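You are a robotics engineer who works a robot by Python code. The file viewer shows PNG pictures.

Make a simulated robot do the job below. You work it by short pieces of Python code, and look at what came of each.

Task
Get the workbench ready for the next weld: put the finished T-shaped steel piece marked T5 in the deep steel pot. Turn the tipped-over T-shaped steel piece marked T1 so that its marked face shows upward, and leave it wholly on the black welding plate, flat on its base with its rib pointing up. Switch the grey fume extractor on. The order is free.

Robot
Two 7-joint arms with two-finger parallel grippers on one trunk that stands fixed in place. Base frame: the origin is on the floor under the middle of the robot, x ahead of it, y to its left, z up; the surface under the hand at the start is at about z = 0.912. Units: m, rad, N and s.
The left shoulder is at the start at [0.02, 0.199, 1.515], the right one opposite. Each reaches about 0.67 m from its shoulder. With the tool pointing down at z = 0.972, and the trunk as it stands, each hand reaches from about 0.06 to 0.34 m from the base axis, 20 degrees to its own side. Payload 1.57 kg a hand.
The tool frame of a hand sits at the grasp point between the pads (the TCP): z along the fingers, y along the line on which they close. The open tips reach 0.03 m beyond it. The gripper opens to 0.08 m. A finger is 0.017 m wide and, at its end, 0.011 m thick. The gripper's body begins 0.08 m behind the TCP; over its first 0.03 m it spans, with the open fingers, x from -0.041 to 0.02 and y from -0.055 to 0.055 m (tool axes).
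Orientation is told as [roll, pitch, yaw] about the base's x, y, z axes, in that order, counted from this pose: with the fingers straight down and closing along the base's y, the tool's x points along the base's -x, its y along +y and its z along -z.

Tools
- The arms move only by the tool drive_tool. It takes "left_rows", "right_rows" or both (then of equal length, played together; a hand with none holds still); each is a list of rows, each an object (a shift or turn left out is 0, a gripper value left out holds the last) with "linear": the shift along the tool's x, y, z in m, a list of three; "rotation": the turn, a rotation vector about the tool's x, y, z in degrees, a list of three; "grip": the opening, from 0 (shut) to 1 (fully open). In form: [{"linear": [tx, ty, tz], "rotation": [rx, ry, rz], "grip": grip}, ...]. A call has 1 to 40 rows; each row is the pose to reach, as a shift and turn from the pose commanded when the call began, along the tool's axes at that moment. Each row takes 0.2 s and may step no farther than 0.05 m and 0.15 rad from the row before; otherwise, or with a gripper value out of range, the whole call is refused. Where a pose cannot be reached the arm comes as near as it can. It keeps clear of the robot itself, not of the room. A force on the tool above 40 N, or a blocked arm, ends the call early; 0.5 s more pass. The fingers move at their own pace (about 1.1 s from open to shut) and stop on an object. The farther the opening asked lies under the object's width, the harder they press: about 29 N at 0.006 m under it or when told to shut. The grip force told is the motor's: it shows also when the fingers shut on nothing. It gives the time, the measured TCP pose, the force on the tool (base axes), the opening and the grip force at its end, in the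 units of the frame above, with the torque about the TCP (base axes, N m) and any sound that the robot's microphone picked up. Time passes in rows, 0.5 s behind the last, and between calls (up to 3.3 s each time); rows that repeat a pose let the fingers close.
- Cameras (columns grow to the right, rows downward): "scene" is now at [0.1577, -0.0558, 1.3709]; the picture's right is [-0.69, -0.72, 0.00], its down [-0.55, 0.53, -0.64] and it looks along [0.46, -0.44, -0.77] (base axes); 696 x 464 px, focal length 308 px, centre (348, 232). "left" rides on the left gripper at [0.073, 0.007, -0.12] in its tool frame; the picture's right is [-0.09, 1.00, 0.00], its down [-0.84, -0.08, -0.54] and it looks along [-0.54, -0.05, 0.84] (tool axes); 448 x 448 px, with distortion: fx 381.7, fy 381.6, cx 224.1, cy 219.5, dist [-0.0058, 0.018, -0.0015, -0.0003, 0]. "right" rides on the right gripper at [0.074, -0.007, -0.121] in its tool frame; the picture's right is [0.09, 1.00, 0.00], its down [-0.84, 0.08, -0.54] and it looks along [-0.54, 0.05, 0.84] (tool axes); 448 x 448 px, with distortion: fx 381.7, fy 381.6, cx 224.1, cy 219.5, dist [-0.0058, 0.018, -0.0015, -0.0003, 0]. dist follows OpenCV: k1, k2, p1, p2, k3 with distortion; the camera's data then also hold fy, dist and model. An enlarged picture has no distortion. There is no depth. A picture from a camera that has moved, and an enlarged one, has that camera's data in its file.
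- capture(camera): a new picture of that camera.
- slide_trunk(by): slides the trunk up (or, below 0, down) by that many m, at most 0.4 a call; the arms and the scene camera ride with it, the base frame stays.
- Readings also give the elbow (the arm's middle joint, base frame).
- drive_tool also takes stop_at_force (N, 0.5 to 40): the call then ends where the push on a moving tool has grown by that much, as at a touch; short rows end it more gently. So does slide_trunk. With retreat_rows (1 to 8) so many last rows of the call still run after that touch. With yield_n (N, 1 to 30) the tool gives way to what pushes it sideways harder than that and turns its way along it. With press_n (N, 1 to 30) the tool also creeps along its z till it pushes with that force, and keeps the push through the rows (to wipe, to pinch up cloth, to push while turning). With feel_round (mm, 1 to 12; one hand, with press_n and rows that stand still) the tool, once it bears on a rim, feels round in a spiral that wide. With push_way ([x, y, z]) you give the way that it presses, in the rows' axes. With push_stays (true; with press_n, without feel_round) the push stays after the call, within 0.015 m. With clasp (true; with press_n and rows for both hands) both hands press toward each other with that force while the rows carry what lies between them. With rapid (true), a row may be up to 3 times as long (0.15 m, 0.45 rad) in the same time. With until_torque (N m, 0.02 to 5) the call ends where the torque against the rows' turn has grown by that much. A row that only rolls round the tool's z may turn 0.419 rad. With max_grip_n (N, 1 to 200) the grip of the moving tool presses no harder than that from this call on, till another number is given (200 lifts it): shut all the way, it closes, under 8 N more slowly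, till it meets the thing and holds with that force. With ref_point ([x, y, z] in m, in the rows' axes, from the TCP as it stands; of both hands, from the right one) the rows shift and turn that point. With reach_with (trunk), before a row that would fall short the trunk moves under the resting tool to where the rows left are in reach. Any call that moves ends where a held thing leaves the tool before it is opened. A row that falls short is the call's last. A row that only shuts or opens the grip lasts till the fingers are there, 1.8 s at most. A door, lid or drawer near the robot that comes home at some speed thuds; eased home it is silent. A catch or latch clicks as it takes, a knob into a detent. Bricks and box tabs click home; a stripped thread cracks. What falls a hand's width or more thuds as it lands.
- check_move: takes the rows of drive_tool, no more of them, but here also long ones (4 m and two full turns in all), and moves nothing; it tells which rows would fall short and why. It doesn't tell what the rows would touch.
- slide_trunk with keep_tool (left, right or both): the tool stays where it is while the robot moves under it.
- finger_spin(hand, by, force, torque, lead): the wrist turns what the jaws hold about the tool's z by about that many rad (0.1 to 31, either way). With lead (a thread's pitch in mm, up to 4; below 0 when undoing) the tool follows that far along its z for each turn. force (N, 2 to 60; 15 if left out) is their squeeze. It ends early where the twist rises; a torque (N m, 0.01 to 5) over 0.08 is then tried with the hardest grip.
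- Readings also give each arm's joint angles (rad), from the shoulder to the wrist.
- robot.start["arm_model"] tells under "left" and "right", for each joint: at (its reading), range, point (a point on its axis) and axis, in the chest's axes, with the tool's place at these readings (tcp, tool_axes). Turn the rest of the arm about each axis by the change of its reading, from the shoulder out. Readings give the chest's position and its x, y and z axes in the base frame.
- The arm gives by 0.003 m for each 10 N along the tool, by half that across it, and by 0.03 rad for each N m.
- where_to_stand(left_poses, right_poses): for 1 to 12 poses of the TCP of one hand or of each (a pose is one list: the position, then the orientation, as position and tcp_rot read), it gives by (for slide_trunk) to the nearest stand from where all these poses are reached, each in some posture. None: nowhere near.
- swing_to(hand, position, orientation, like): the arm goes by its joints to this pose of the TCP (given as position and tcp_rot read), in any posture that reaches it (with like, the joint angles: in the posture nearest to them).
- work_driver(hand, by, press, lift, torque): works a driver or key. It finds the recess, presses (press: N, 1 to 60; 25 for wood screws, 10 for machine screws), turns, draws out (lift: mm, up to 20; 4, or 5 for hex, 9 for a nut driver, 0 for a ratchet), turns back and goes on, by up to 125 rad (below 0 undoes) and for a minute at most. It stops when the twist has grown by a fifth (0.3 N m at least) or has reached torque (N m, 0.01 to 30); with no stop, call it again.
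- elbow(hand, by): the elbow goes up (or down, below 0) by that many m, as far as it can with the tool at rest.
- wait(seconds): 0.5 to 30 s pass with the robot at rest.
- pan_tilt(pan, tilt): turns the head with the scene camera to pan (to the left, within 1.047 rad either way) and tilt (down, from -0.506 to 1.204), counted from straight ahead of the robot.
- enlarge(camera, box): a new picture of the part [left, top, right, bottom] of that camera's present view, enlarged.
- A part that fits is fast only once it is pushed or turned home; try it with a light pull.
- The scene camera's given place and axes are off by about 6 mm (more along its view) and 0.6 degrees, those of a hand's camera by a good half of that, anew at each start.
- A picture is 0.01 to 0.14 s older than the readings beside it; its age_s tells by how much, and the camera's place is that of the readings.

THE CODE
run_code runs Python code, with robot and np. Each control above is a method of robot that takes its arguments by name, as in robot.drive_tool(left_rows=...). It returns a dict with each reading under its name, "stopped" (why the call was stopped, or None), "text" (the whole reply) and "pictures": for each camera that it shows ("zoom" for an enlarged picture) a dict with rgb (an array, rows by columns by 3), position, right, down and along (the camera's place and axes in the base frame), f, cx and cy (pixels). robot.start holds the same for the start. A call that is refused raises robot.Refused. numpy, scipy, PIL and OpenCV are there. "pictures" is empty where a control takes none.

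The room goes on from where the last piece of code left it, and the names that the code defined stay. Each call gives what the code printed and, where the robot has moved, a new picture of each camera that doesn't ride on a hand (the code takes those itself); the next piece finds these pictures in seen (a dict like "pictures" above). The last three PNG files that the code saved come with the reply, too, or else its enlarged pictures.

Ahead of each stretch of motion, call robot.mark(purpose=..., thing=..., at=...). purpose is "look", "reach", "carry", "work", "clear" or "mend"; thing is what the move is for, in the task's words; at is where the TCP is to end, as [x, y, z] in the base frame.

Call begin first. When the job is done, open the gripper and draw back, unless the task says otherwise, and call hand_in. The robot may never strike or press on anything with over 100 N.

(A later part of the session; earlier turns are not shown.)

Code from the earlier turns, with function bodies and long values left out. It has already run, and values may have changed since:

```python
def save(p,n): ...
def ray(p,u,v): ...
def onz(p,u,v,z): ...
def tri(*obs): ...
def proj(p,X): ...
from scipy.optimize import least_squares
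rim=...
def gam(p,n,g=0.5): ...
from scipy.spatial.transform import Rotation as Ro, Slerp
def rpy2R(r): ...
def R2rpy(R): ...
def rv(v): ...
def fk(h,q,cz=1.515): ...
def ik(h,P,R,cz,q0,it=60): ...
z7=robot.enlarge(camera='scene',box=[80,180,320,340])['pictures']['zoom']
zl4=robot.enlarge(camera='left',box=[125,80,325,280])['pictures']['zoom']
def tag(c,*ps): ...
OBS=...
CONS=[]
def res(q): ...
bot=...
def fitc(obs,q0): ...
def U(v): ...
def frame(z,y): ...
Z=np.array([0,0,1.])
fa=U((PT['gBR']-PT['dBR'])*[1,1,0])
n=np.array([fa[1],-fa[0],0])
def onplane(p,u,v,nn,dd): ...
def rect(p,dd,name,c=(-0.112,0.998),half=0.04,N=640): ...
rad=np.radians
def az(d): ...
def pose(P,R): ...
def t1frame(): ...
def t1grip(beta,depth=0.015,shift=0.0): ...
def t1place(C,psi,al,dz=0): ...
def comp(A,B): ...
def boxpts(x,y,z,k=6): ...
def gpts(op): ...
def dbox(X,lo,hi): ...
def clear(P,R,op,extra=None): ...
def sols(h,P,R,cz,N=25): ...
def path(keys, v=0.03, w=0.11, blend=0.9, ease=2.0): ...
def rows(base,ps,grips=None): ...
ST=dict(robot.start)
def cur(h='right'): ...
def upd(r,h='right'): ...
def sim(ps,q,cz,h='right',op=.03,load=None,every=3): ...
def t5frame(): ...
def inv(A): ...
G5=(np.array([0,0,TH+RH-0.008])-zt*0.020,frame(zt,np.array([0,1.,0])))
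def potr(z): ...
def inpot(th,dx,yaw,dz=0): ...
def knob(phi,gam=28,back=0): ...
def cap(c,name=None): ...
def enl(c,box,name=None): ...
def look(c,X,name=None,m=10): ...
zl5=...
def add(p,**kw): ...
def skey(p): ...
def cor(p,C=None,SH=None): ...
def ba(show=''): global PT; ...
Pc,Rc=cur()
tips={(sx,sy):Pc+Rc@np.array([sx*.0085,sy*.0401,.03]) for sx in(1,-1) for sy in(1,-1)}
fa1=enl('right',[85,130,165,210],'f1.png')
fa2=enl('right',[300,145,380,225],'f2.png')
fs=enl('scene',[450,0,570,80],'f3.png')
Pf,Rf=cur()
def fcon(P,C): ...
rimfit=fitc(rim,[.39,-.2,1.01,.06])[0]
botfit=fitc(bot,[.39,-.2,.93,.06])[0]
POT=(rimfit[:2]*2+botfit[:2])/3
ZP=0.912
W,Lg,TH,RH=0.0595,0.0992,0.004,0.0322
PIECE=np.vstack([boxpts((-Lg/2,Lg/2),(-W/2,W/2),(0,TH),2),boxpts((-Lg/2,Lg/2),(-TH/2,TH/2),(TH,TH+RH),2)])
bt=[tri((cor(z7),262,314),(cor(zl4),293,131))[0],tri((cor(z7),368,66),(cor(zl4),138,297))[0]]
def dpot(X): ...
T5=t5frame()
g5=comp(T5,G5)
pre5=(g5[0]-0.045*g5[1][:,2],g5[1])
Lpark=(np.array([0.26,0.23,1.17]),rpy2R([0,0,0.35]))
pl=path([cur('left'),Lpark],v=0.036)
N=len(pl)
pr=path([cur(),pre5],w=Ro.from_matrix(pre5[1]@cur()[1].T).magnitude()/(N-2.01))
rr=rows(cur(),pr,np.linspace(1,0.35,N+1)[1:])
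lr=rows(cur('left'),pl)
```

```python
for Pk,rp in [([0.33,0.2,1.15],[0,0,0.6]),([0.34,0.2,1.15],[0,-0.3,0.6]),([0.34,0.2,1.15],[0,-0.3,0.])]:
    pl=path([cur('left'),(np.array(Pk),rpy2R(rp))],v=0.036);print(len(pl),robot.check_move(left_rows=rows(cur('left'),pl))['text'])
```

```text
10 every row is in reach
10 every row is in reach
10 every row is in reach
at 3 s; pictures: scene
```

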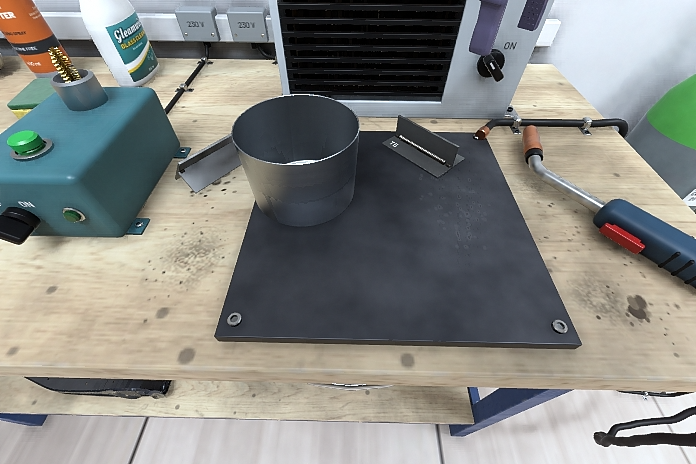

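```python
pl=path([cur('left'),(np.array([0.34,0.2,1.15]),rpy2R([0,-0.3,0]))],v=0.036);N=len(pl)
pr=path([cur(),pre5],w=Ro.from_matrix(pre5[1]@cur()[1].T).magnitude()/(N-2.01))
robot.mark(purpose='reach',thing='T-shaped steel piece marked T5',at=[float(x) for x in g5[0]])
r=upd(robot.drive_tool(left_rows=rows(cur('left'),pl),right_rows=rows(cur(),pr,np.linspace(1,0.35,N+1)[1:])))
print(pre5[0],R2rpy(pre5[1]))
R2=cap('right','r.png')
zr6=look('right',T5[0]+PIECE@T5[1].T,'zr6.png')
for k in PT:
    if k.startswith('t5'):print(k,proj(cor(zr6),PT[k]))
```

```text
time: 5.0
left_position: [0.3384, 0.0975, 1.17]
left_tcp_rot: [-0.003, -0.181, -0.001]
left_contact_force: [-1.0, -1.1, 0.5]
left_moment: [-0.01, 0.0, 0.02]
left_gripper_width: 0.08
left_grip_force: 0.0
left_joint angles: [1.59, 0.559, -1.33, 1.929, 1.497, -1.761, 1.347]
left_elbow: [0.2374, 0.3049, 1.3266]
right_position: [0.3001, -0.3753, 1.0354]
right_tcp_rot: [0.003, -0.289, -0.02]
right_contact_force: [-0.3, 0.0, 1.1]
right_moment: [-0.04, -0.01, 0.0]
right_gripper_width: 0.0387
right_grip_force: 0.1
right_joint angles: [0.14, 1.62, -0.506, 1.998, 1.311, -0.962, 0.52]
right_elbow: [0.0441, -0.435, 1.3165]
left joints allow a turn about the tool's z of: [0.175, -1.571]
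right joints allow a turn about the tool's z of: [2.443, -3.491]
trunk travel left (down, up): [-0.689, 0.551]
chest position: [0.0003, -0.0002, 1.3138]
chest axes: [[1.0, 0.0, -0.0003], [0.0, 1.0, 0.0005], [0.0003, -0.0005, 1.0]]
head pan, tilt: [-0.768, 0.88]
stops so far: 1
stopped in row 8 (left hand): the arm was blocked (arm near the robot's body); the commanded pose is now the measured one
[ 0.3116 -0.3739  0.9967] [ 0.     -0.4887 -0.0322]
t5_a [280.7381 361.8704]
t5_b [352.106   58.1013]
t5_c [104.4313  30.7082]
t5_d [ 97.3265 345.2081]
t5_rf [186.4222 426.087 ]
t5_rn [228.7015 111.1082]
at 5 s; pictures: scene, r.png, zr6.png
```

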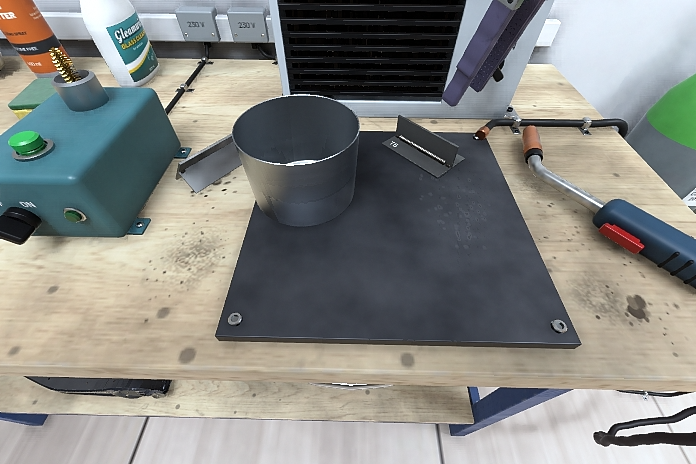

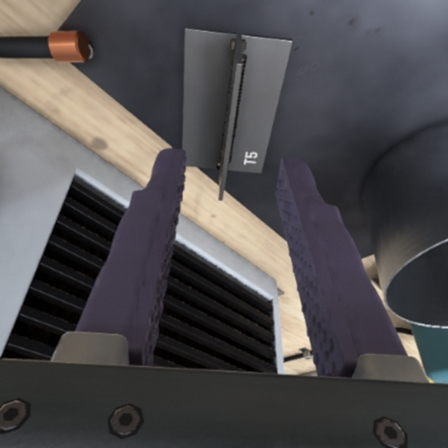

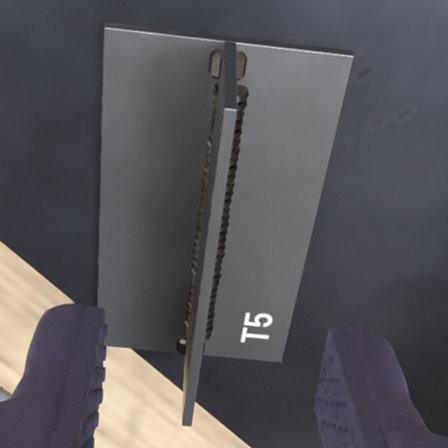

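```python
add(zr6,t5_a=(282,362),t5_b=(353,56),t5_c=(105,27.5),t5_rf=(187,426),t5_rn=(230,109))
ba('t5');T5=t5frame();g5=comp(T5,G5)
for Pk,rp in [([0.35,0.2,1.15],[0,-0.3,0.6]),([0.36,0.2,1.15],[0,-0.3,0.8])]:
    pl=path([cur('left'),(np.array(Pk),rpy2R(rp))]);print(len(pl),robot.check_move(left_rows=rows(cur('left'),pl))['text'])
    sim(pl,ST['left_joint angles'],1.314,'left',.08)
print(g5[0])
```

```text
{'scene': array([-0.0027,  0.0024, -0.0083, -0.0023,  0.0026, -0.0081]), 'left': array([-0.0001, -0.0005,  0.0002,  0.0004,  0.0004, -0.0002]), 'right': array([-0.0033, -0.    ,  0.0018, -0.0024,  0.0012,  0.0031])} cost 12.89235660012689
t5_a [ 0.3923 -0.3466  0.9156] [0.001  0.0009 0.0013] [0.4, 0.8, 0.6, 0.9, 0.6]
t5_b [ 0.2933 -0.3435  0.9157] [0.0009 0.0009 0.0014] [1.1, 0.4, 0.6, 0.3, 0.3]
t5_c [ 0.2913 -0.4029  0.9158] [0.0009 0.0009 0.0014] [0.4, 0.9, 0.4, 0.5, 0.7]
t5_d [ 0.3905 -0.4061  0.9154] [0.001  0.001  0.0014] [0.9, 0.4, 0.3]
t5_rf [ 0.3914 -0.3765  0.9477] [0.0009 0.0009 0.0013] [0.5, 0.3, 0.6, 0.9, 0.3]
t5_rn [ 0.2923 -0.3734  0.9478] [0.0008 0.0008 0.0013] [0.9, 0.3, 0.6, 0.7, 0.1]
8 every row is in reach
0 [0.339 0.102 1.169] 0.0 [ 1.59  0.57 -1.33  1.94  1.49 -1.76  1.37] 0.25 {'pot': (0.238, 'tip'), 'box': (0.202, 'tip'), 'ext': (0.404, 'body'), 'tab': (0.226, 'tip')}
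3 [0.344 0.149 1.16 ] 0.0 [ 1.57  0.71 -1.35  2.02  1.42 -1.78  1.57] 0.23 {'pot': (0.273, 'tip'), 'box': (0.211, 'tip'), 'ext': (0.442, 'fing'), 'tab': (0.216, 'tip')}
6 [0.35  0.196 1.151] 0.0 [ 1.55  0.83 -1.38  2.05  1.34 -1.79  1.74] 0.21 {'pot': (0.316, 'fing'), 'box': (0.228, 'tip'), 'ext': (0.479, 'fing'), 'tab': (0.208, 'tip')}
7 [0.35 0.2  1.15] 0.0 [ 1.54  0.84 -1.38  2.05  1.34 -1.8   1.76] 0.21 {'pot': (0.32, 'fing'), 'box': (0.23, 'tip'), 'ext': (0.482, 'fing'), 'tab': (0.207, 'tip')}
10 every row is in reach
0 [0.339 0.101 1.169] 0.0 [ 1.59  0.57 -1.33  1.94  1.49 -1.76  1.37] 0.25 {'pot': (0.238, 'tip'), 'box': (0.201, 'tip'), 'ext': (0.403, 'body'), 'tab': (0.226, 'tip')}
3 [0.346 0.136 1.162] 0.0 [ 1.58  0.65 -1.36  1.97  1.43 -1.79  1.58] 0.22 {'pot': (0.263, 'tip'), 'box': (0.204, 'tip'), 'ext': (0.43, 'fing'), 'tab': (0.219, 'tip')}
6 [0.355 0.174 1.155] 0.0 [ 1.56  0.73 -1.38  1.97  1.37 -1.82  1.79] 0.19 {'pot': (0.299, 'tip'), 'box': (0.215, 'tip'), 'ext': (0.457, 'fing'), 'tab': (0.211, 'tip')}
9 [0.36 0.2  1.15] 0.0 [ 1.55  0.77 -1.4   1.95  1.33 -1.84  1.92] 0.17 {'pot': (0.324, 'fing'), 'box': (0.224, 'tip'), 'ext': (0.463, 'back'), 'tab': (0.207, 'tip')}
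[ 0.3325 -0.3745  0.9569]
at 5 s; pictures: scene
```

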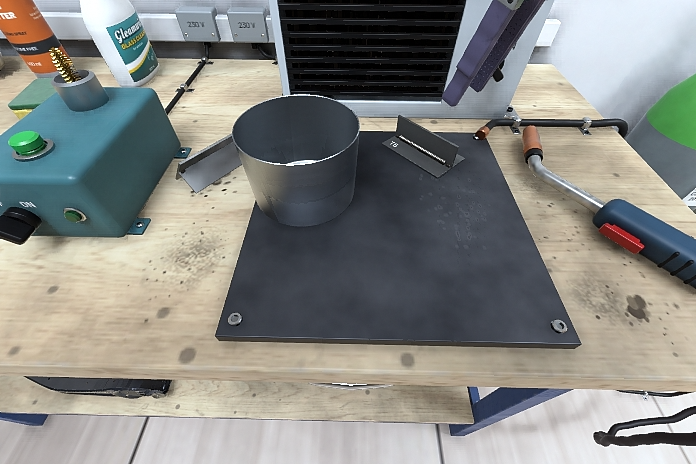

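```python
pr=path([cur(),(g5[0]-0.035*g5[1][:,2],g5[1]),g5],v=0.012,w=0.06);N=len(pr)
Lk=(np.array([0.38,0.2,1.15]),rpy2R([0,-0.35,0.4]))
pl=path([cur('left'),Lk],w=Ro.from_matrix(Lk[1]@cur('left')[1].T).magnitude()/(N-2.01))
lr=rows(cur('left'),pl);rr=rows(cur(),pr,0.28)
c=robot.check_move(left_rows=lr,right_rows=rr)['text'];print(N,c)
if c.startswith('every'):
    r=upd(robot.drive_tool(left_rows=lr,right_rows=rr))
    print(g5[0],R2rpy(g5[1]))
    R3=cap('right','r.png');look('scene',list(T5[0]+PIECE@T5[1].T),'s5.png',m=25)
```

```text
10 every row is in reach
time: 7.3
left_position: [0.3802, 0.1995, 1.1514]
left_tcp_rot: [0.0, -0.344, 0.402]
left_contact_force: [-0.1, 1.4, 0.1]
left_moment: [-0.03, -0.01, -0.04]
left_gripper_width: 0.08
left_grip_force: 0.0
left_joint angles: [1.52, 0.827, -1.365, 1.967, 1.257, -1.719, 1.484]
left_elbow: [0.2003, 0.3573, 1.3109]
right_position: [0.3332, -0.3767, 0.9572]
right_tcp_rot: [0.001, -0.487, -0.03]
right_contact_force: [-0.6, -0.1, 0.0]
right_moment: [0.01, -0.01, -0.02]
right_gripper_width: 0.0227
right_grip_force: 0.1
right_joint angles: [0.087, 1.349, -0.635, 1.81, 0.873, -0.693, 0.642]
right_elbow: [0.0453, -0.4281, 1.2516]
left joints allow a turn about the tool's z of: [2.967, -1.571]
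right joints allow a turn about the tool's z of: [5.236, -3.665]
trunk travel left (down, up): [-0.689, 0.551]
chest position: [0.0005, -0.0005, 1.3138]
chest axes: [[1.0, 0.0, 0.0], [0.0, 1.0, 0.0], [0.0, 0.0, 1.0]]
head pan, tilt: [-0.768, 0.88]
stops so far: 1
[ 0.3325 -0.3745  0.9569] [ 0.     -0.4887 -0.0316]
at 7 s; pictures: scene, r.png, s5.png
```

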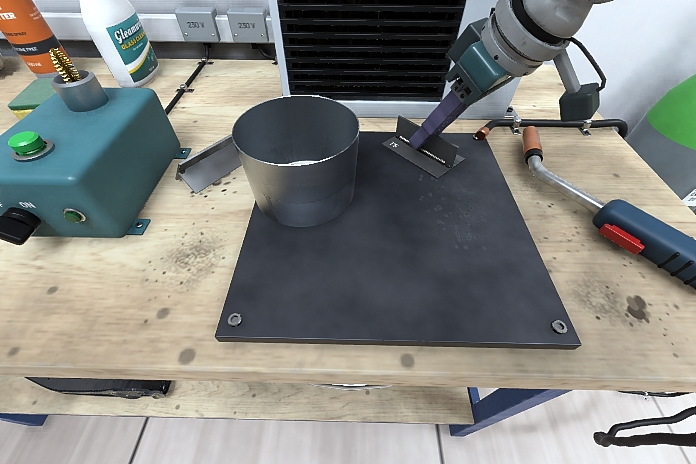

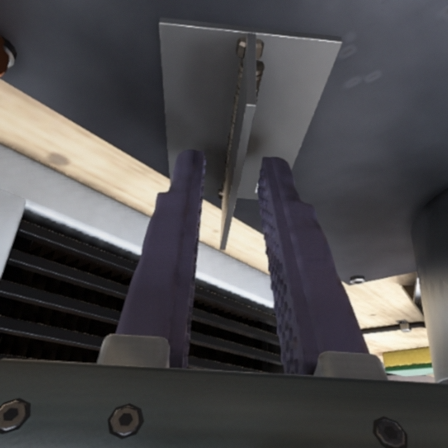

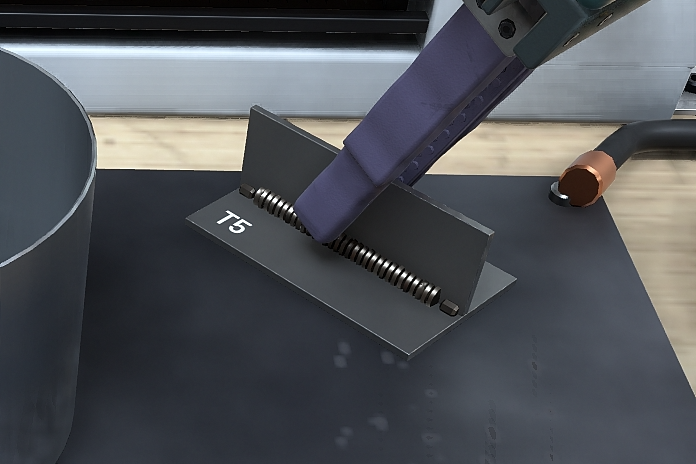

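```python
Sg=cap('scene');gz=enl('scene',[430,0,630,135],'gz.png');Pg,Rg=cur()
r=upd(robot.drive_tool(right_rows=[dict(grip=0)]))
zr7=look('right',T5[0]+PIECE@T5[1].T,'zr7.png');held0=cur()
for k in PT:
    if k.startswith('t5'):print(k,proj(cor(zr7),PT[k]))
def potr(z): return 0.0565+(z-0.916)*(0.0622-0.0565)/0.0875
for th in(30,33,35,38):
    Rp=rv([0,rad(th),0]);X=PIECE@Rp.T;z0=0.916-X[:,2].min()
    best=max((float((potr(X[:,2]+z0)-np.hypot(X[:,0]+dx,X[:,1])).min()),dx) for dx in np.arange(-.02,.02,.0005));print(th,best,z0,'top',z0+X[:,2].max())
def inpot(th,dx,yaw,dz=0):
    Rp=rv([0,0,rad(yaw)])@rv([0,rad(th),0]);X=PIECE@Rp.T
    return np.r_[POT,0.916-X[:,2].min()+dz]+az(yaw)*dx,Rp
G5h=comp(inv(T5),cur());G5h[0][1]=0
load5=(PIECE-G5h[0])@G5h[1]
above=comp(inpot(35,-.007,0,0.105),G5h)
c0=cur();k1=(c0[0]+[0,0.005,0.06],c0[1]);k2=(np.array([0.355,-0.31,1.09]),Slerp([0,1],Ro.from_matrix([c0[1],above[1]]))(0.55).as_matrix())
pr=path([c0,k1,k2,above],v=0.025,w=0.09)
sim(pr,ST['right_joint angles'],1.314,op=.004,load=load5,every=2);print(robot.check_move(right_rows=rows(cur(),pr+[comp(inpot(35,-.007,0,0),G5h)]))['text'])
```

```text
time: 8.3
left_position: [0.3802, 0.1995, 1.1516]
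left_tcp_rot: [0.001, -0.343, 0.397]
left_contact_force: [-0.1, 0.0, 0.3]
left_mean force: [-0.12, 0.02, 0.14]
left_moment: [0.0, 0.01, 0.02]
left_gripper_width: 0.08
left_grip_force: 0.0
left_joint angles: [1.522, 0.829, -1.365, 1.967, 1.257, -1.721, 1.482]
left_elbow: [0.2003, 0.3573, 1.3109]
right_position: [0.3333, -0.3767, 0.9573]
right_tcp_rot: [-0.001, -0.489, -0.029]
right_contact_force: [0.6, 0.6, 0.5]
right_mean force: [0.07, 0.08, -0.06]
right_moment: [0.03, -0.06, -0.04]
right_gripper_width: 0.0025
right_grip_force: 28.5
right_joint angles: [0.086, 1.349, -0.635, 1.812, 0.871, -0.693, 0.642]
right_elbow: [0.0453, -0.4281, 1.2516]
right joints allow a turn about the tool's z of: [5.236, -3.665]
trunk travel left (down, up): [-0.689, 0.551]
chest position: [0.0005, -0.0005, 1.3138]
chest axes: [[1.0, 0.0, 0.0], [0.0, 1.0, 0.0], [0.0, 0.0, 1.0]]
head pan, tilt: [-0.768, 0.88]
stops so far: 1
t5_a [272.2296 343.3215]
t5_b [385.8697  64.5734]
t5_c [63.2004 31.2628]
t5_d [ 82.2529 327.6049]
t5_rf [173.1482 429.882 ]
t5_rn [224.7174 176.3234]
30 (0.002872172953797686, np.float64(-0.0054999999999999875)) 0.9408000000000001 top 0.9969501196169968
33 (0.003464392848789813, np.float64(-0.006499999999999988)) 0.9430140961367454 top 1.000388066833115
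35 (0.004001535812000176, np.float64(-0.006999999999999989)) 0.944449391243012 top 1.0025520864892854
38 (0.004782090726402226, np.float64(-0.00799999999999999)) 0.9465368091761527 top 1.0055996076328686
0 [ 0.333 -0.376  0.963] 0.0001 [ 0.09  1.37 -0.63  1.83  0.88 -0.7   0.65] 0.68 {'pot': (0.078, 'load'), 'box': (0.285, 'load'), 'ext': (0.05, 'load'), 'tab': (0.006, 'load')}
2 [ 0.334 -0.37   1.006] 0.0 [ 0.13  1.48 -0.58  1.95  0.99 -0.79  0.67] 0.56 {'pot': (0.072, 'load'), 'box': (0.28, 'load'), 'ext': (0.054, 'load'), 'tab': (0.047, 'load')}
4 [ 0.342 -0.347  1.046] 0.0001 [ 0.35  1.34 -0.5   1.98  1.13 -1.23  0.56] 0.54 {'pot': (0.049, 'load'), 'box': (0.262, 'load'), 'ext': (0.069, 'load'), 'tab': (0.081, 'load')}
6 [ 0.354 -0.314  1.08 ] 0.0001 [ 0.69  1.07 -0.55  1.86  1.15 -1.7   0.53] 0.31 {'pot': (0.021, 'load'), 'box': (0.238, 'load'), 'ext': (0.085, 'body'), 'tab': (0.107, 'load')}
8 [ 0.372 -0.273  1.09 ] 0.0 [ 0.92  0.82 -0.67  1.66  1.11 -1.92  0.55] 0.09 {'pot': (0.019, 'load'), 'box': (0.203, 'load'), 'ext': (0.092, 'back'), 'tab': (0.112, 'load')}
10 [ 0.394 -0.228  1.091] 0.0 [ 1.08  0.58 -0.77  1.38  1.08 -2.    0.55] 0.0 {'pot': (0.017, 'load'), 'box': (0.162, 'load'), 'ext': (0.098, 'back'), 'tab': (0.11, 'load')}
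12 [ 0.404 -0.206  1.092] 0.0 [ 1.16  0.46 -0.83  1.19  1.07 -2.01  0.52] 0.0 {'pot': (0.016, 'load'), 'box': (0.142, 'load'), 'ext': (0.099, 'back'), 'tab': (0.109, 'load')}
every row is in reach
at 8 s; pictures: scene, gz.png, zr7.png
```

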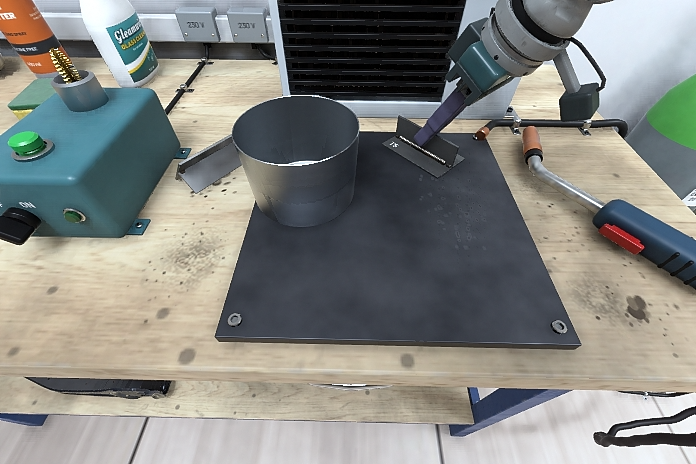

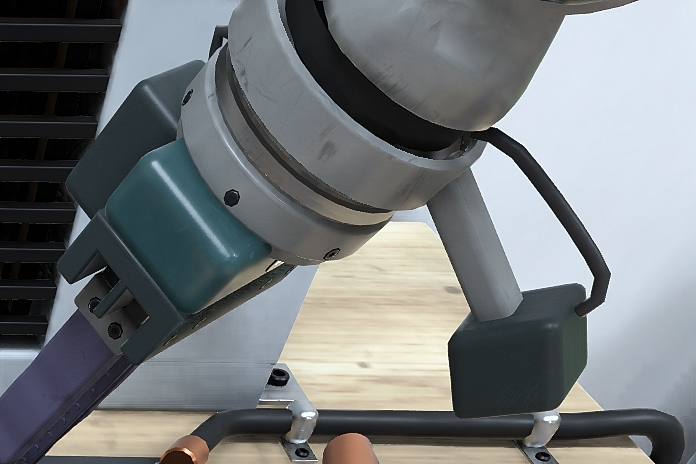

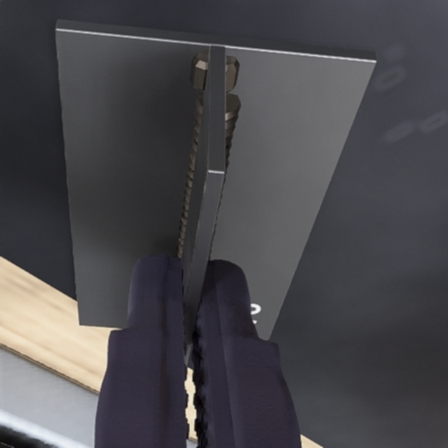

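```python
k2=(np.array([0.355,-0.315,1.10]),k2[1])
pr=path([c0,k1,k2,above],v=0.022,w=0.08)
robot.mark(purpose='carry',thing='T-shaped steel piece marked T5 into the deep steel pot',at=[float(x) for x in comp(inpot(35,-.007,0,0),G5h)[0]])
def upd(r):
    ST.update({k:v for k,v in r.items() if k!='pictures'});print('\n'.join(l for l in r['text'].split('\n') if not l.startswith(('left','trunk','chest axes','head'))));return r
r=upd(robot.drive_tool(right_rows=rows(cur(),pr)))
print(above[0],R2rpy(above[1]))
R4=cap('right','r.png')
Th=comp(cur(),inv(G5h))
zr8=look('right',Th[0]+PIECE@Th[1].T,'zr8.png')
s8=look('scene',list(Th[0]+PIECE@Th[1].T)+[np.r_[POT,1.0035]+.063*az(a) for a in range(0,360,30)],'s8.png')
CN=dict(a=(Lg/2,W/2,TH),b=(-Lg/2,W/2,TH),c=(-Lg/2,-W/2,TH),d=(Lg/2,-W/2,TH),rf=(Lg/2,0,TH+RH),rn=(-Lg/2,0,TH+RH))
for k,v in CN.items(): X=Th[0]+Th[1]@v;print(k,proj(cor(zr8),X),proj(cor(s8),X))
```

```text
time: 11.8
right_position: [0.4047, -0.2067, 1.0913]
right_tcp_rot: [-0.002, 0.125, -0.002]
right_contact_force: [-0.2, -0.2, -1.6]
right_moment: [0.01, -0.01, -0.01]
right_gripper_width: 0.0026
right_grip_force: 28.8
right_joint angles: [1.295, 0.538, -1.114, 1.185, 1.295, -1.866, 0.579]
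right_elbow: [0.2309, -0.3034, 1.2661]
right joints allow a turn about the tool's z of: [2.443, -3.491]
chest position: [0.0004, -0.0004, 1.3141]
stops so far: 1
[ 0.4042 -0.2058  1.0917] [0.0005 0.1219 0.0023]
a [279.1601 344.3614] [224.0154 275.079 ]
b [384.7317  62.9065] [335.8136 181.1837]
c [63.1418 30.3835] [499.114  121.7993]
d [ 90.5431 329.5818] [355.4492 223.0002]
rf [180.6696 430.2735] [249.7919 158.4582]
rn [223.0277 173.5039] [370.5571  21.7255]
at 12 s; pictures: scene, r.png, zr8.png, s8.png
```

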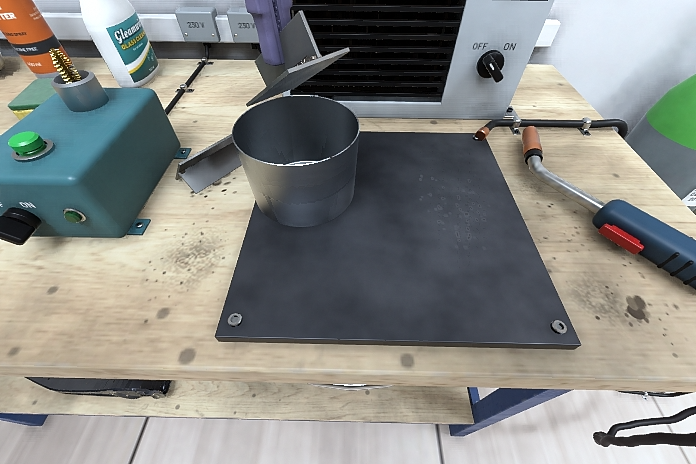

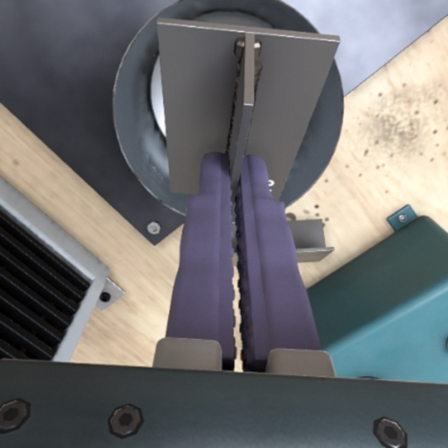

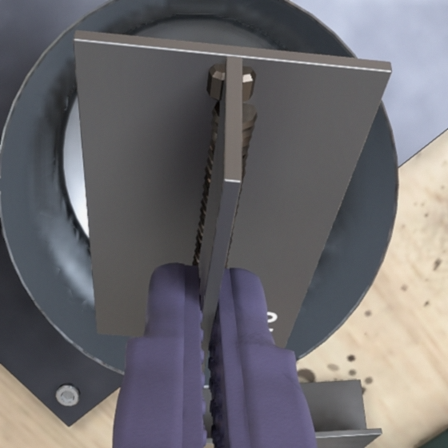

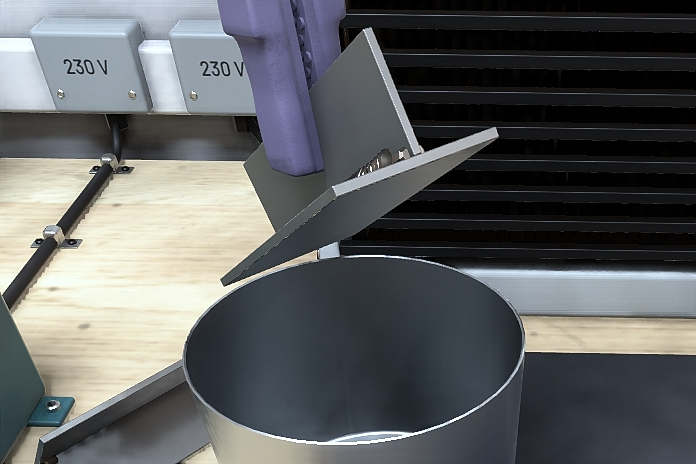

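```python
add(zr8,pl_screw=(67,395),pl_corner=(68,427),t1_ribnear=(361,379),t1_botnear=(383,433),h_b=(391,72),h_c=(75,40),h_rn=(232.5,181))
add(s8,h_b=(333,186),h_c=(495,127),h_rn=(367,28),t1_topnear=(41,440))
ba(('h_','pl','t1'))
def fitpose(T0,obs,pts):
    def f(x):
        R=rv(x[:3])@T0[1];P=T0[0]+x[3:]
        return np.concatenate([proj(cor(p),P+R@np.array(pts[k]))-uv for p,k,uv in obs])
    o=least_squares(f,np.zeros(6));print(o.x,o.fun.round(1));return T0[0]+o.x[3:],rv(o.x[:3])@T0[1]
Th2=fitpose(Th,[(zr8,'b',(391,72)),(zr8,'c',(75,40)),(zr8,'rn',(232.5,181)),(zr8,'d',(96,333)),(s8,'b',(333,186)),(s8,'c',(495,127)),(s8,'rn',(367,28)),(s8,'a',(221,280))],CN)
rim2=[(zr8,[(1,200),(22,85),(75,25),(352,52),(398,170),(377,280),(310,351),(110,368),(50,320),(14,262)]),(s8,[(183,360),(215,302),(290,263),(360,255),(450,270),(510,307),(524,345),(480,405),(340,442),(230,422)])]
rf2=fitc(rim2,rimfit);print(rf2,fitc(rim,rimfit)[0]);print(Th2,inpot(35,-.007,0,.105)[0])
```

```text
{'scene': array([-0.0024,  0.0022, -0.0079, -0.0028,  0.0029, -0.0087]), 'left': array([ 0.0008, -0.0002, -0.0024,  0.0011,  0.0005, -0.0007]), 'right': array([-0.0038,  0.0011,  0.0032, -0.0028,  0.0011,  0.0032])} cost 70.89980233792991
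t1_topfar [ 0.5122 -0.2044  0.9479] [0.0014 0.0013 0.0017] [0.3, 0.3]
t1_topnear [ 0.4976 -0.1068  0.9479] [0.0015 0.0013 0.0017] [0.7, 0.3, 0.6, 0.4, 0.6]
t1_botnear [ 0.5349 -0.1004  0.9064] [0.0018 0.0013 0.002 ] [0.7, 2.8, 0.9, 1.1, 27.1]
t1_ribnear [ 0.4928 -0.1079  0.9033] [0.0014 0.0013 0.0018] [0.3, 1.0, 0.3, 0.9, 1.7]
pl_corner [ 0.5294 -0.2599  0.9112] [0.0015 0.0012 0.0019] [0.3, 1.4, 0.3, 1.6]
pl_screw [ 0.5084 -0.2604  0.9153] [0.0016 0.0012 0.0023] [0.1, 0.5, 0.6]
h_b [ 0.3485 -0.1755  1.0797] [0.001  0.001  0.0015] [0.4, 0.6]
h_c [ 0.3482 -0.2346  1.0798] [0.001  0.001  0.0015] [0.2, 0.4]
h_rn [ 0.3667 -0.2052  1.106 ] [0.001  0.001  0.0015] [0.2, 0.4]
[ 0.0023 -0.0002 -0.0007  0.0013  0.0015 -0.0013] [ 0.2 -0.6 -1.1 -0.3  0.3  0.9  0.8 -0.3 -0.8  0.5  0.1  0.4  0.   0.3
  0.7 -1.3]
(array([ 0.393 , -0.2054,  1.003 ,  0.0633]), array([-0.0002,  0.001 ,  0.0003, -0.0001, -0.0004,  0.0005, -0.0008,
        0.0002, -0.0002,  0.0001, -0.0002, -0.0003,  0.0019,  0.0001,
       -0.002 , -0.0005,  0.0006,  0.0002, -0.0006,  0.0005])) [ 0.3917 -0.2057  1.0032  0.0631]
(array([ 0.3866, -0.2053,  1.0478]), array([[ 0.8174,  0.0046,  0.576 ],
       [-0.0039,  1.    , -0.0025],
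       [-0.576 , -0.0002,  0.8174]])) [ 0.3849 -0.2058  1.0494]
at 12 s; pictures: none, as the robot has not moved
```

```python
OBS['t1_botnear'].pop();add(zr8,t1_topnear=(381,432))
c0=cur();pr=[(c0[0]+np.array([-0.0005,0,-0.108])*i/12,c0[1]) for i in range(1,13)]
r=upd(robot.drive_tool(right_rows=rows(c0,pr),stop_at_force=3))
print(cur()[0]-c0[0])
R5=cap('right','r.png')
```

```text
time: 16.9
right_position: [0.4045, -0.2047, 0.9882]
right_tcp_rot: [-0.002, 0.125, -0.002]
right_contact_force: [0.9, 0.4, -2.6]
right_moment: [0.02, -0.06, -0.02]
right_gripper_width: 0.0026
right_grip_force: 29.0
right_joint angles: [1.1, 0.471, -1.161, 1.028, 1.178, -1.613, 0.489]
right_elbow: [0.2236, -0.2852, 1.2219]
right joints allow a turn about the tool's z of: [2.618, -3.491]
chest position: [0.0004, -0.0005, 1.314]
stops so far: 1
stopped in row 12 (right hand): the force on the tool changed by as much as was asked; the commanded pose now lies on the row's line, as far along as the tool got
[-0.0002  0.002  -0.1031]
at 17 s; pictures: scene, r.png
```

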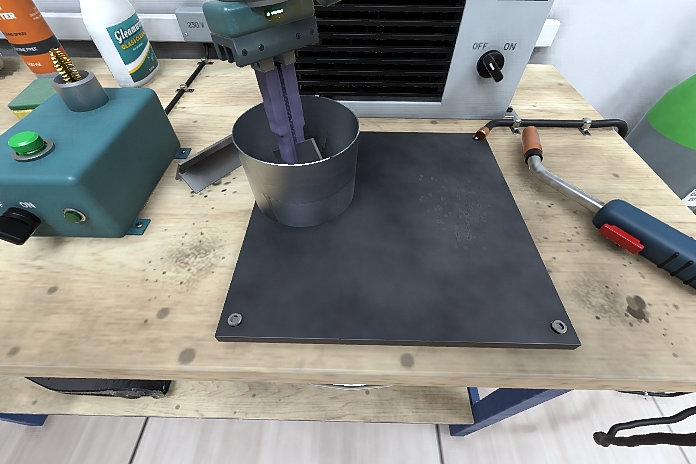

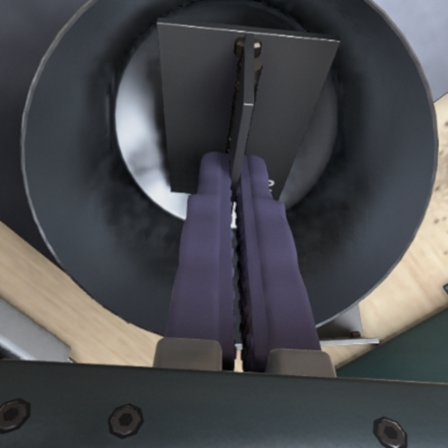

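```python
ba(('t1',));POT=np.array([0.3925,-0.2056])
def cyl(r,z0,z1,k=8): return np.array([[r*np.cos(a),r*np.sin(a),z] for a in np.linspace(0,6.283,24) for z in np.linspace(z0,z1,k)])
def gpts(op):
    o=op/2
    return dict(tip=np.vstack([boxpts((-.0085,.0085),(s*o,s*(o+.011)),(0,.03),3) for s in(1,-1)]),fing=np.vstack([boxpts((-.012,.012),(s*o,s*(o+.016)),(-.08,0),5) for s in(1,-1)]),body=boxpts((-.041,.02),(-.055,.055),(-.11,-.065),8),back=cyl(.047,-.25,-.11),cam=boxpts((.05,.105),(-.03,.03),(-.155,-.105)))
E1,F1=t1frame()
for be in(30,33,36,39):
    for sh in(0,0.005,0.01):
        P,R=comp((E1,F1),t1grip(be,depth=0.017,shift=sh));print(be,sh,clear(P,R,.024),clear(P-.04*R[:,2],R,.024)['pot'])
G1=t1grip(34,depth=0.017,shift=0.004);g1=comp((E1,F1),G1)
def mid(A,B,t): return Slerp([0,1],Ro.from_matrix([A,B]))(t).as_matrix()
c0=cur();pre1=(g1[0]-0.06*g1[1][:,2]+[0,0,.01],g1[1])
keys=[c0,(c0[0]+[0.003,0,0.075],c0[1]),(np.array([0.43,-0.15,1.075]),mid(c0[1],g1[1],0.5)),pre1]
pr=path(keys,v=0.025,w=0.125)
q=sim(pr,ST['right_joint angles'],1.314,op=.024,every=2);print(len(pr),robot.check_move(right_rows=rows(cur(),pr+[g1]))['text'])
```

```text
{'scene': array([-0.0024,  0.0034, -0.0076, -0.0031,  0.0029, -0.0081]), 'left': array([ 0.0002, -0.0006,  0.0008,  0.0006,  0.0009, -0.0004]), 'right': array([-0.0037,  0.0002,  0.0022, -0.0025,  0.0008,  0.0031])} cost 14.93075019477902
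t1_topfar [ 0.5133 -0.2054  0.9463] [0.0014 0.0012 0.0016] [0.4, 0.4]
t1_topnear [ 0.4991 -0.1076  0.9462] [0.0014 0.0012 0.0016] [0.9, 0.2, 0.7, 0.5, 0.6, 1.1]
t1_botnear [ 0.538  -0.1015  0.9031] [0.0016 0.0013 0.0019] [0.4, 0.7, 0.2, 0.8]
t1_ribnear [ 0.4933 -0.1083  0.9025] [0.0014 0.0012 0.0017] [0.2, 0.4, 0.8, 0.4, 1.0]
30 0 {'pot': (0.0, 'body'), 'box': (0.025, 'body'), 'ext': (0.141, 'tip'), 'tab': (0.003, 'tip')} (0.014, 'body')
30 0.005 {'pot': (0.005, 'body'), 'box': (0.023, 'body'), 'ext': (0.146, 'tip'), 'tab': (0.003, 'tip')} (0.019, 'body')
30 0.01 {'pot': (0.009, 'body'), 'box': (0.02, 'body'), 'ext': (0.151, 'tip'), 'tab': (0.003, 'tip')} (0.024, 'body')
33 0 {'pot': (0.005, 'body'), 'box': (0.02, 'body'), 'ext': (0.141, 'tip'), 'tab': (0.003, 'tip')} (0.02, 'body')
33 0.005 {'pot': (0.009, 'body'), 'box': (0.018, 'body'), 'ext': (0.146, 'tip'), 'tab': (0.003, 'tip')} (0.025, 'body')
33 0.01 {'pot': (0.014, 'body'), 'box': (0.015, 'body'), 'ext': (0.151, 'tip'), 'tab': (0.003, 'tip')} (0.029, 'fing')
36 0 {'pot': (0.009, 'body'), 'box': (0.015, 'body'), 'ext': (0.14, 'tip'), 'tab': (0.003, 'tip')} (0.025, 'fing')
36 0.005 {'pot': (0.013, 'body'), 'box': (0.013, 'body'), 'ext': (0.145, 'tip'), 'tab': (0.003, 'tip')} (0.028, 'fing')
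36 0.01 {'pot': (0.018, 'body'), 'box': (0.01, 'body'), 'ext': (0.15, 'tip'), 'tab': (0.003, 'tip')} (0.032, 'fing')
39 0 {'pot': (0.013, 'body'), 'box': (0.011, 'body'), 'ext': (0.14, 'tip'), 'tab': (0.002, 'tip')} (0.028, 'fing')
39 0.005 {'pot': (0.017, 'body'), 'box': (0.009, 'body'), 'ext': (0.145, 'tip'), 'tab': (0.002, 'tip')} (0.031, 'fing')
39 0.01 {'pot': (0.02, 'cam'), 'box': (0.006, 'body'), 'ext': (0.15, 'tip'), 'tab': (0.002, 'tip')} (0.034, 'fing')
0 [ 0.405 -0.205  0.994] 0.0001 [ 1.11  0.47 -1.16  1.04  1.19 -1.63  0.49] 0.37 {'pot': (-0.042, 'tip'), 'box': (0.118, 'body'), 'ext': (0.108, 'body'), 'tab': (0.051, 'tip')}
2 [ 0.407 -0.204  1.036] 0.0 [ 1.19  0.5  -1.13  1.11  1.22 -1.74  0.53] 0.27 {'pot': (-0.0, 'tip'), 'box': (0.142, 'body'), 'ext': (0.107, 'body'), 'tab': (0.093, 'tip')}
4 [ 0.411 -0.197  1.063] 0.0 [ 1.26  0.47 -1.16  1.15  1.2  -1.82  0.5 ] 0.19 {'pot': (0.026, 'tip'), 'box': (0.153, 'tip'), 'ext': (0.116, 'body'), 'tab': (0.119, 'tip')}
6 [ 0.417 -0.182  1.068] 0.0 [ 1.3   0.39 -1.25  1.18  1.12 -1.84  0.42] 0.17 {'pot': (0.029, 'tip'), 'box': (0.144, 'fing'), 'ext': (0.134, 'body'), 'tab': (0.122, 'tip')}
8 [ 0.423 -0.166  1.072] 0.0 [ 1.33  0.31 -1.34  1.21  1.04 -1.85  0.33] 0.16 {'pot': (0.03, 'tip'), 'box': (0.133, 'tip'), 'ext': (0.157, 'body'), 'tab': (0.123, 'tip')}
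10 [ 0.43  -0.151  1.071] 0.0 [ 1.35  0.25 -1.44  1.25  0.95 -1.83  0.23] 0.17 {'pot': (0.029, 'tip'), 'box': (0.122, 'tip'), 'ext': (0.171, 'tip'), 'tab': (0.121, 'tip')}
12 [ 0.439 -0.14   1.054] 0.0 [ 1.33  0.2  -1.56  1.27  0.84 -1.77  0.14] 0.24 {'pot': (0.014, 'tip'), 'box': (0.104, 'body'), 'ext': (0.172, 'tip'), 'tab': (0.103, 'tip')}
14 [ 0.448 -0.129  1.032] 0.0 [ 1.3   0.15 -1.69  1.26  0.72 -1.69  0.06] 0.32 {'pot': (0.012, 'tip'), 'box': (0.081, 'tip'), 'ext': (0.173, 'tip'), 'tab': (0.082, 'tip')}
16 [ 0.458 -0.119  1.011] 0.0 [ 1.26  0.1  -1.82  1.24  0.59 -1.59 -0.01] 0.41 {'pot': (0.022, 'fing'), 'box': (0.057, 'tip'), 'ext': (0.179, 'tip'), 'tab': (0.061, 'tip')}
18 [ 0.462 -0.114  1.   ] 0.0001 [ 1.24  0.08 -1.89  1.23  0.53 -1.54 -0.05] 0.47 {'pot': (0.027, 'fing'), 'box': (0.047, 'tip'), 'ext': (0.184, 'tip'), 'tab': (0.051, 'tip')}
19 every row is in reach
at 17 s; pictures: scene
```

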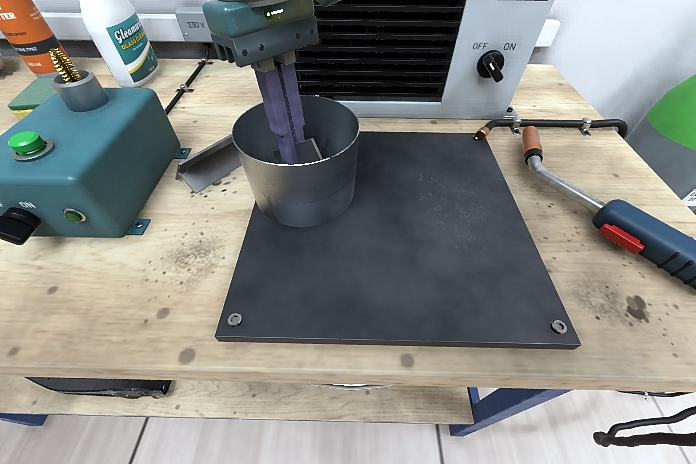

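```python
G1=t1grip(34,depth=0.017,shift=0.006);g1=comp((E1,F1),G1)
def aer(a,e,ro):
    z=az(a)*np.cos(rad(e))-Z*np.sin(rad(e));up=U(Z-z*(z@Z));x=rv(z*rad(ro))@up;return np.array([x,np.cross(z,x),z]).T
def toaer(R):
    z=R[:,2];up=U(Z-z*(z@Z));return np.degrees([np.arctan2(z[1],z[0]),-np.arcsin(z[2]),np.arctan2(np.cross(up,R[:,0])@z,up@R[:,0])])
P1=np.vstack([boxpts((-W,0),(-Lg/2,Lg/2),(-TH/2,TH/2),3),boxpts((-W/2-TH/2,-W/2+TH/2),(-Lg/2,Lg/2),(TH/2,TH/2+RH),3)])
load1=(P1-G1[0])@G1[1]
c0=cur();pre1=(g1[0]-0.06*g1[1][:,2]+[0,0,.008],g1[1])
kin=[c0,(c0[0]+[0.003,0,0.075],c0[1]),(np.array([0.435,-0.14,1.075]),mid(c0[1],g1[1],0.55)),pre1]
qg,_=ik('right',*g1,1.314,q)
def flipkeys(g,p1):
    A=toaer(g[1]);B=toaer(p1[1])
    return [g,(g[0]+[-0.008,0.0,0.135],g[1]),(np.array([0.37,-0.27,1.09]),aer(-25,30,A[2]-30)),(np.array([0.28,-0.315,1.05]),aer(0,22,-20)),(p1[0]+[0,0,0.025],p1[1])]
for psi in(150,165,180):
    p1=comp(t1place((0.275,-0.30),psi,30),G1);print(psi,toaer(g1[1]),toaer(p1[1]),p1[0])
    ks=flipkeys(g1,p1);pf=path(ks,v=.025,w=.11);print(len(pf),robot.check_move(right_rows=rows(cur(),kin[1:]+ks+[p1,(p1[0]-.05*p1[1][:,2],p1[1])]))['text'])
    if psi==165: sim(pf+[p1],qg,1.314,op=.004,load=load1)
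```

```text
150 [-37.7632  39.0106  56.8787] [  7.9134  24.489  -72.1073] [ 0.2426 -0.301   0.9474]
34 every row is in reach
165 [-37.7632  39.0106  56.8787] [ 22.9134  24.489  -72.1073] [ 0.2439 -0.3093  0.9474]
35 every row is in reach
0 [ 0.498 -0.14   0.958] 0.0001 [ 1.14 -0.   -1.92  0.8   0.5  -1.24 -0.15] 0.4 {'pot': (0.011, 'body'), 'box': (0.008, 'load'), 'ext': (0.103, 'load'), 'tab': (-0.006, 'load')}
3 [ 0.494 -0.14   1.026] 0.0 [ 1.32  0.15 -1.86  1.19  0.57 -1.47 -0.15] 0.54 {'pot': (0.036, 'body'), 'box': (0.011, 'load'), 'ext': (0.103, 'load'), 'tab': (0.062, 'load')}
6 [ 0.479 -0.153  1.084] 0.0 [ 1.46  0.29 -1.84  1.51  0.63 -1.62 -0.2 ] 0.39 {'pot': (0.042, 'load'), 'box': (0.049, 'load'), 'ext': (0.096, 'load'), 'tab': (0.117, 'load')}
9 [ 0.431 -0.204  1.089] 0.0 [ 1.54  0.57 -2.    1.97  0.5  -1.68 -0.27] 0.33 {'pot': (0.023, 'load'), 'box': (0.116, 'load'), 'ext': (0.082, 'load'), 'tab': (0.115, 'load')}
12 [ 0.382 -0.257  1.089] 0.0 [ 1.63  0.86 -2.25  2.32  0.24 -1.66 -0.42] 0.2 {'pot': (0.016, 'load'), 'box': (0.197, 'load'), 'ext': (0.078, 'load'), 'tab': (0.109, 'load')}
15 [ 0.349 -0.281  1.081] 0.0 [ 1.68  1.02 -2.54  2.44 -0.12 -1.62 -0.62] 0.02 {'pot': (0.004, 'load'), 'box': (0.239, 'load'), 'ext': (0.085, 'load'), 'tab': (0.096, 'load')}
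18 [ 0.322 -0.294  1.069] 0.0 [ 1.52  1.29 -2.56  2.45 -0.53 -1.44 -0.98] 0.0 {'pot': (0.038, 'load'), 'box': (0.251, 'load'), 'ext': (0.095, 'load'), 'tab': (0.082, 'load')}
21 [ 0.295 -0.308  1.057] 0.0002 [ 1.41  1.56 -2.57  2.39 -0.87 -1.13 -1.2 ] 0.0 {'pot': (0.051, 'load'), 'box': (0.264, 'load'), 'ext': (0.111, 'load'), 'tab': (0.071, 'load')}
24 [ 0.275 -0.314  1.04 ] 0.0 [ 1.32  1.65 -2.56  2.27 -1.17 -0.97 -1.28] 0.0 {'pot': (0.037, 'load'), 'box': (0.27, 'load'), 'ext': (0.131, 'load'), 'tab': (0.06, 'load')}
27 [ 0.265 -0.313  1.017] 0.0 [ 1.22  1.57 -2.57  2.12 -1.39 -0.98 -1.34] 0.0 {'pot': (0.024, 'load'), 'box': (0.268, 'load'), 'ext': (0.152, 'load'), 'tab': (0.046, 'load')}
30 [ 0.254 -0.311  0.995] 0.0 [ 1.15  1.51 -2.57  1.97 -1.55 -0.99 -1.46] 0.0 {'pot': (0.022, 'load'), 'box': (0.271, 'load'), 'ext': (0.154, 'load'), 'tab': (0.035, 'load')}
33 [ 0.245 -0.309  0.974] 0.0 [ 1.11  1.45 -2.57  1.86 -1.66 -0.97 -1.6 ] 0.0 {'pot': (0.027, 'load'), 'box': (0.276, 'load'), 'ext': (0.154, 'load'), 'tab': (0.026, 'load')}
35 [ 0.244 -0.309  0.947] 0.0001 [ 0.99  1.3  -2.57  1.73 -1.59 -1.1  -1.6 ] 0.0 {'pot': (0.028, 'load'), 'box': (0.276, 'load'), 'ext': (0.155, 'load'), 'tab': (-0.0, 'load')}
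180 [-37.7632  39.0106  56.8787] [ 37.9134  24.489  -72.1073] [ 0.2474 -0.317   0.9474]
37 every row is in reach
at 17 s; pictures: scene
```

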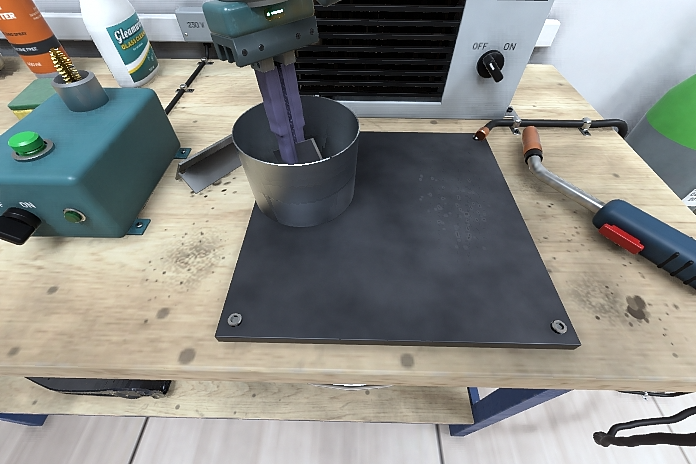

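```python
robot.mark(purpose='clear',thing='T-shaped steel piece marked T5',at=[float(x) for x in cur()[0]])
r=upd(robot.drive_tool(right_rows=[dict(grip=0.3)]))
cap('right','r0.png')
c0=cur();kin[0]=c0
pr=path(kin,v=0.025,w=0.115)
print([clear(*p,.024)['pot'][0] for p in pr])
robot.mark(purpose='reach',thing='tipped-over T-shaped steel piece marked T1',at=[float(x) for x in g1[0]])
r=upd(robot.drive_tool(right_rows=rows(c0,pr)))
print(pre1[0],R2rpy(pre1[1]))
R6=cap('right','r.png');zr9=look('right',E1+P1@F1.T,'zr9.png')
for k in PT:
    if k.startswith('t1'):print(k,proj(cor(zr9),PT[k]))
```

```text
time: 17.9
right_position: [0.4045, -0.2048, 0.9883]
right_tcp_rot: [-0.002, 0.124, -0.002]
right_contact_force: [0.5, -0.2, 0.4]
right_mean force: [-0.03, -0.12, -0.91]
right_moment: [0.0, 0.02, 0.0]
right_gripper_width: 0.0234
right_grip_force: 0.0
right_joint angles: [1.098, 0.471, -1.161, 1.028, 1.178, -1.613, 0.489]
right_elbow: [0.2236, -0.2852, 1.2219]
right joints allow a turn about the tool's z of: [2.618, -3.491]
chest position: [0.0005, -0.0005, 1.3141]
stops so far: 1
[-0.041, -0.023, 0.0, 0.018, 0.026, 0.028, 0.028, 0.029, 0.029, 0.03, 0.031, 0.031, 0.025, 0.017, 0.013, 0.017, 0.022, 0.025, 0.027, 0.028]
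time: 22.4
right_position: [0.4626, -0.1121, 0.9971]
right_tcp_rot: [-0.805, 0.434, 1.303]
right_contact_force: [0.5, -0.2, 0.3]
right_moment: [0.02, -0.02, 0.01]
right_gripper_width: 0.0234
right_grip_force: 0.1
right_joint angles: [1.23, 0.077, -1.895, 1.215, 0.52, -1.531, -0.037]
right_elbow: [0.2431, -0.1924, 1.225]
right joints allow a turn about the tool's z of: [3.84, -3.142]
chest position: [0.0005, -0.0005, 1.3141]
stops so far: 1
[ 0.4618 -0.1118  0.998 ] [-0.802   0.4385  1.3014]
t1_topfar [194.6422  22.4355]
t1_topnear [165.4043 414.7874]
t1_botnear [148.047  422.0312]
t1_ribnear [272.4568 427.4896]
at 22 s; pictures: scene, r0.png, r.png, zr9.png
```

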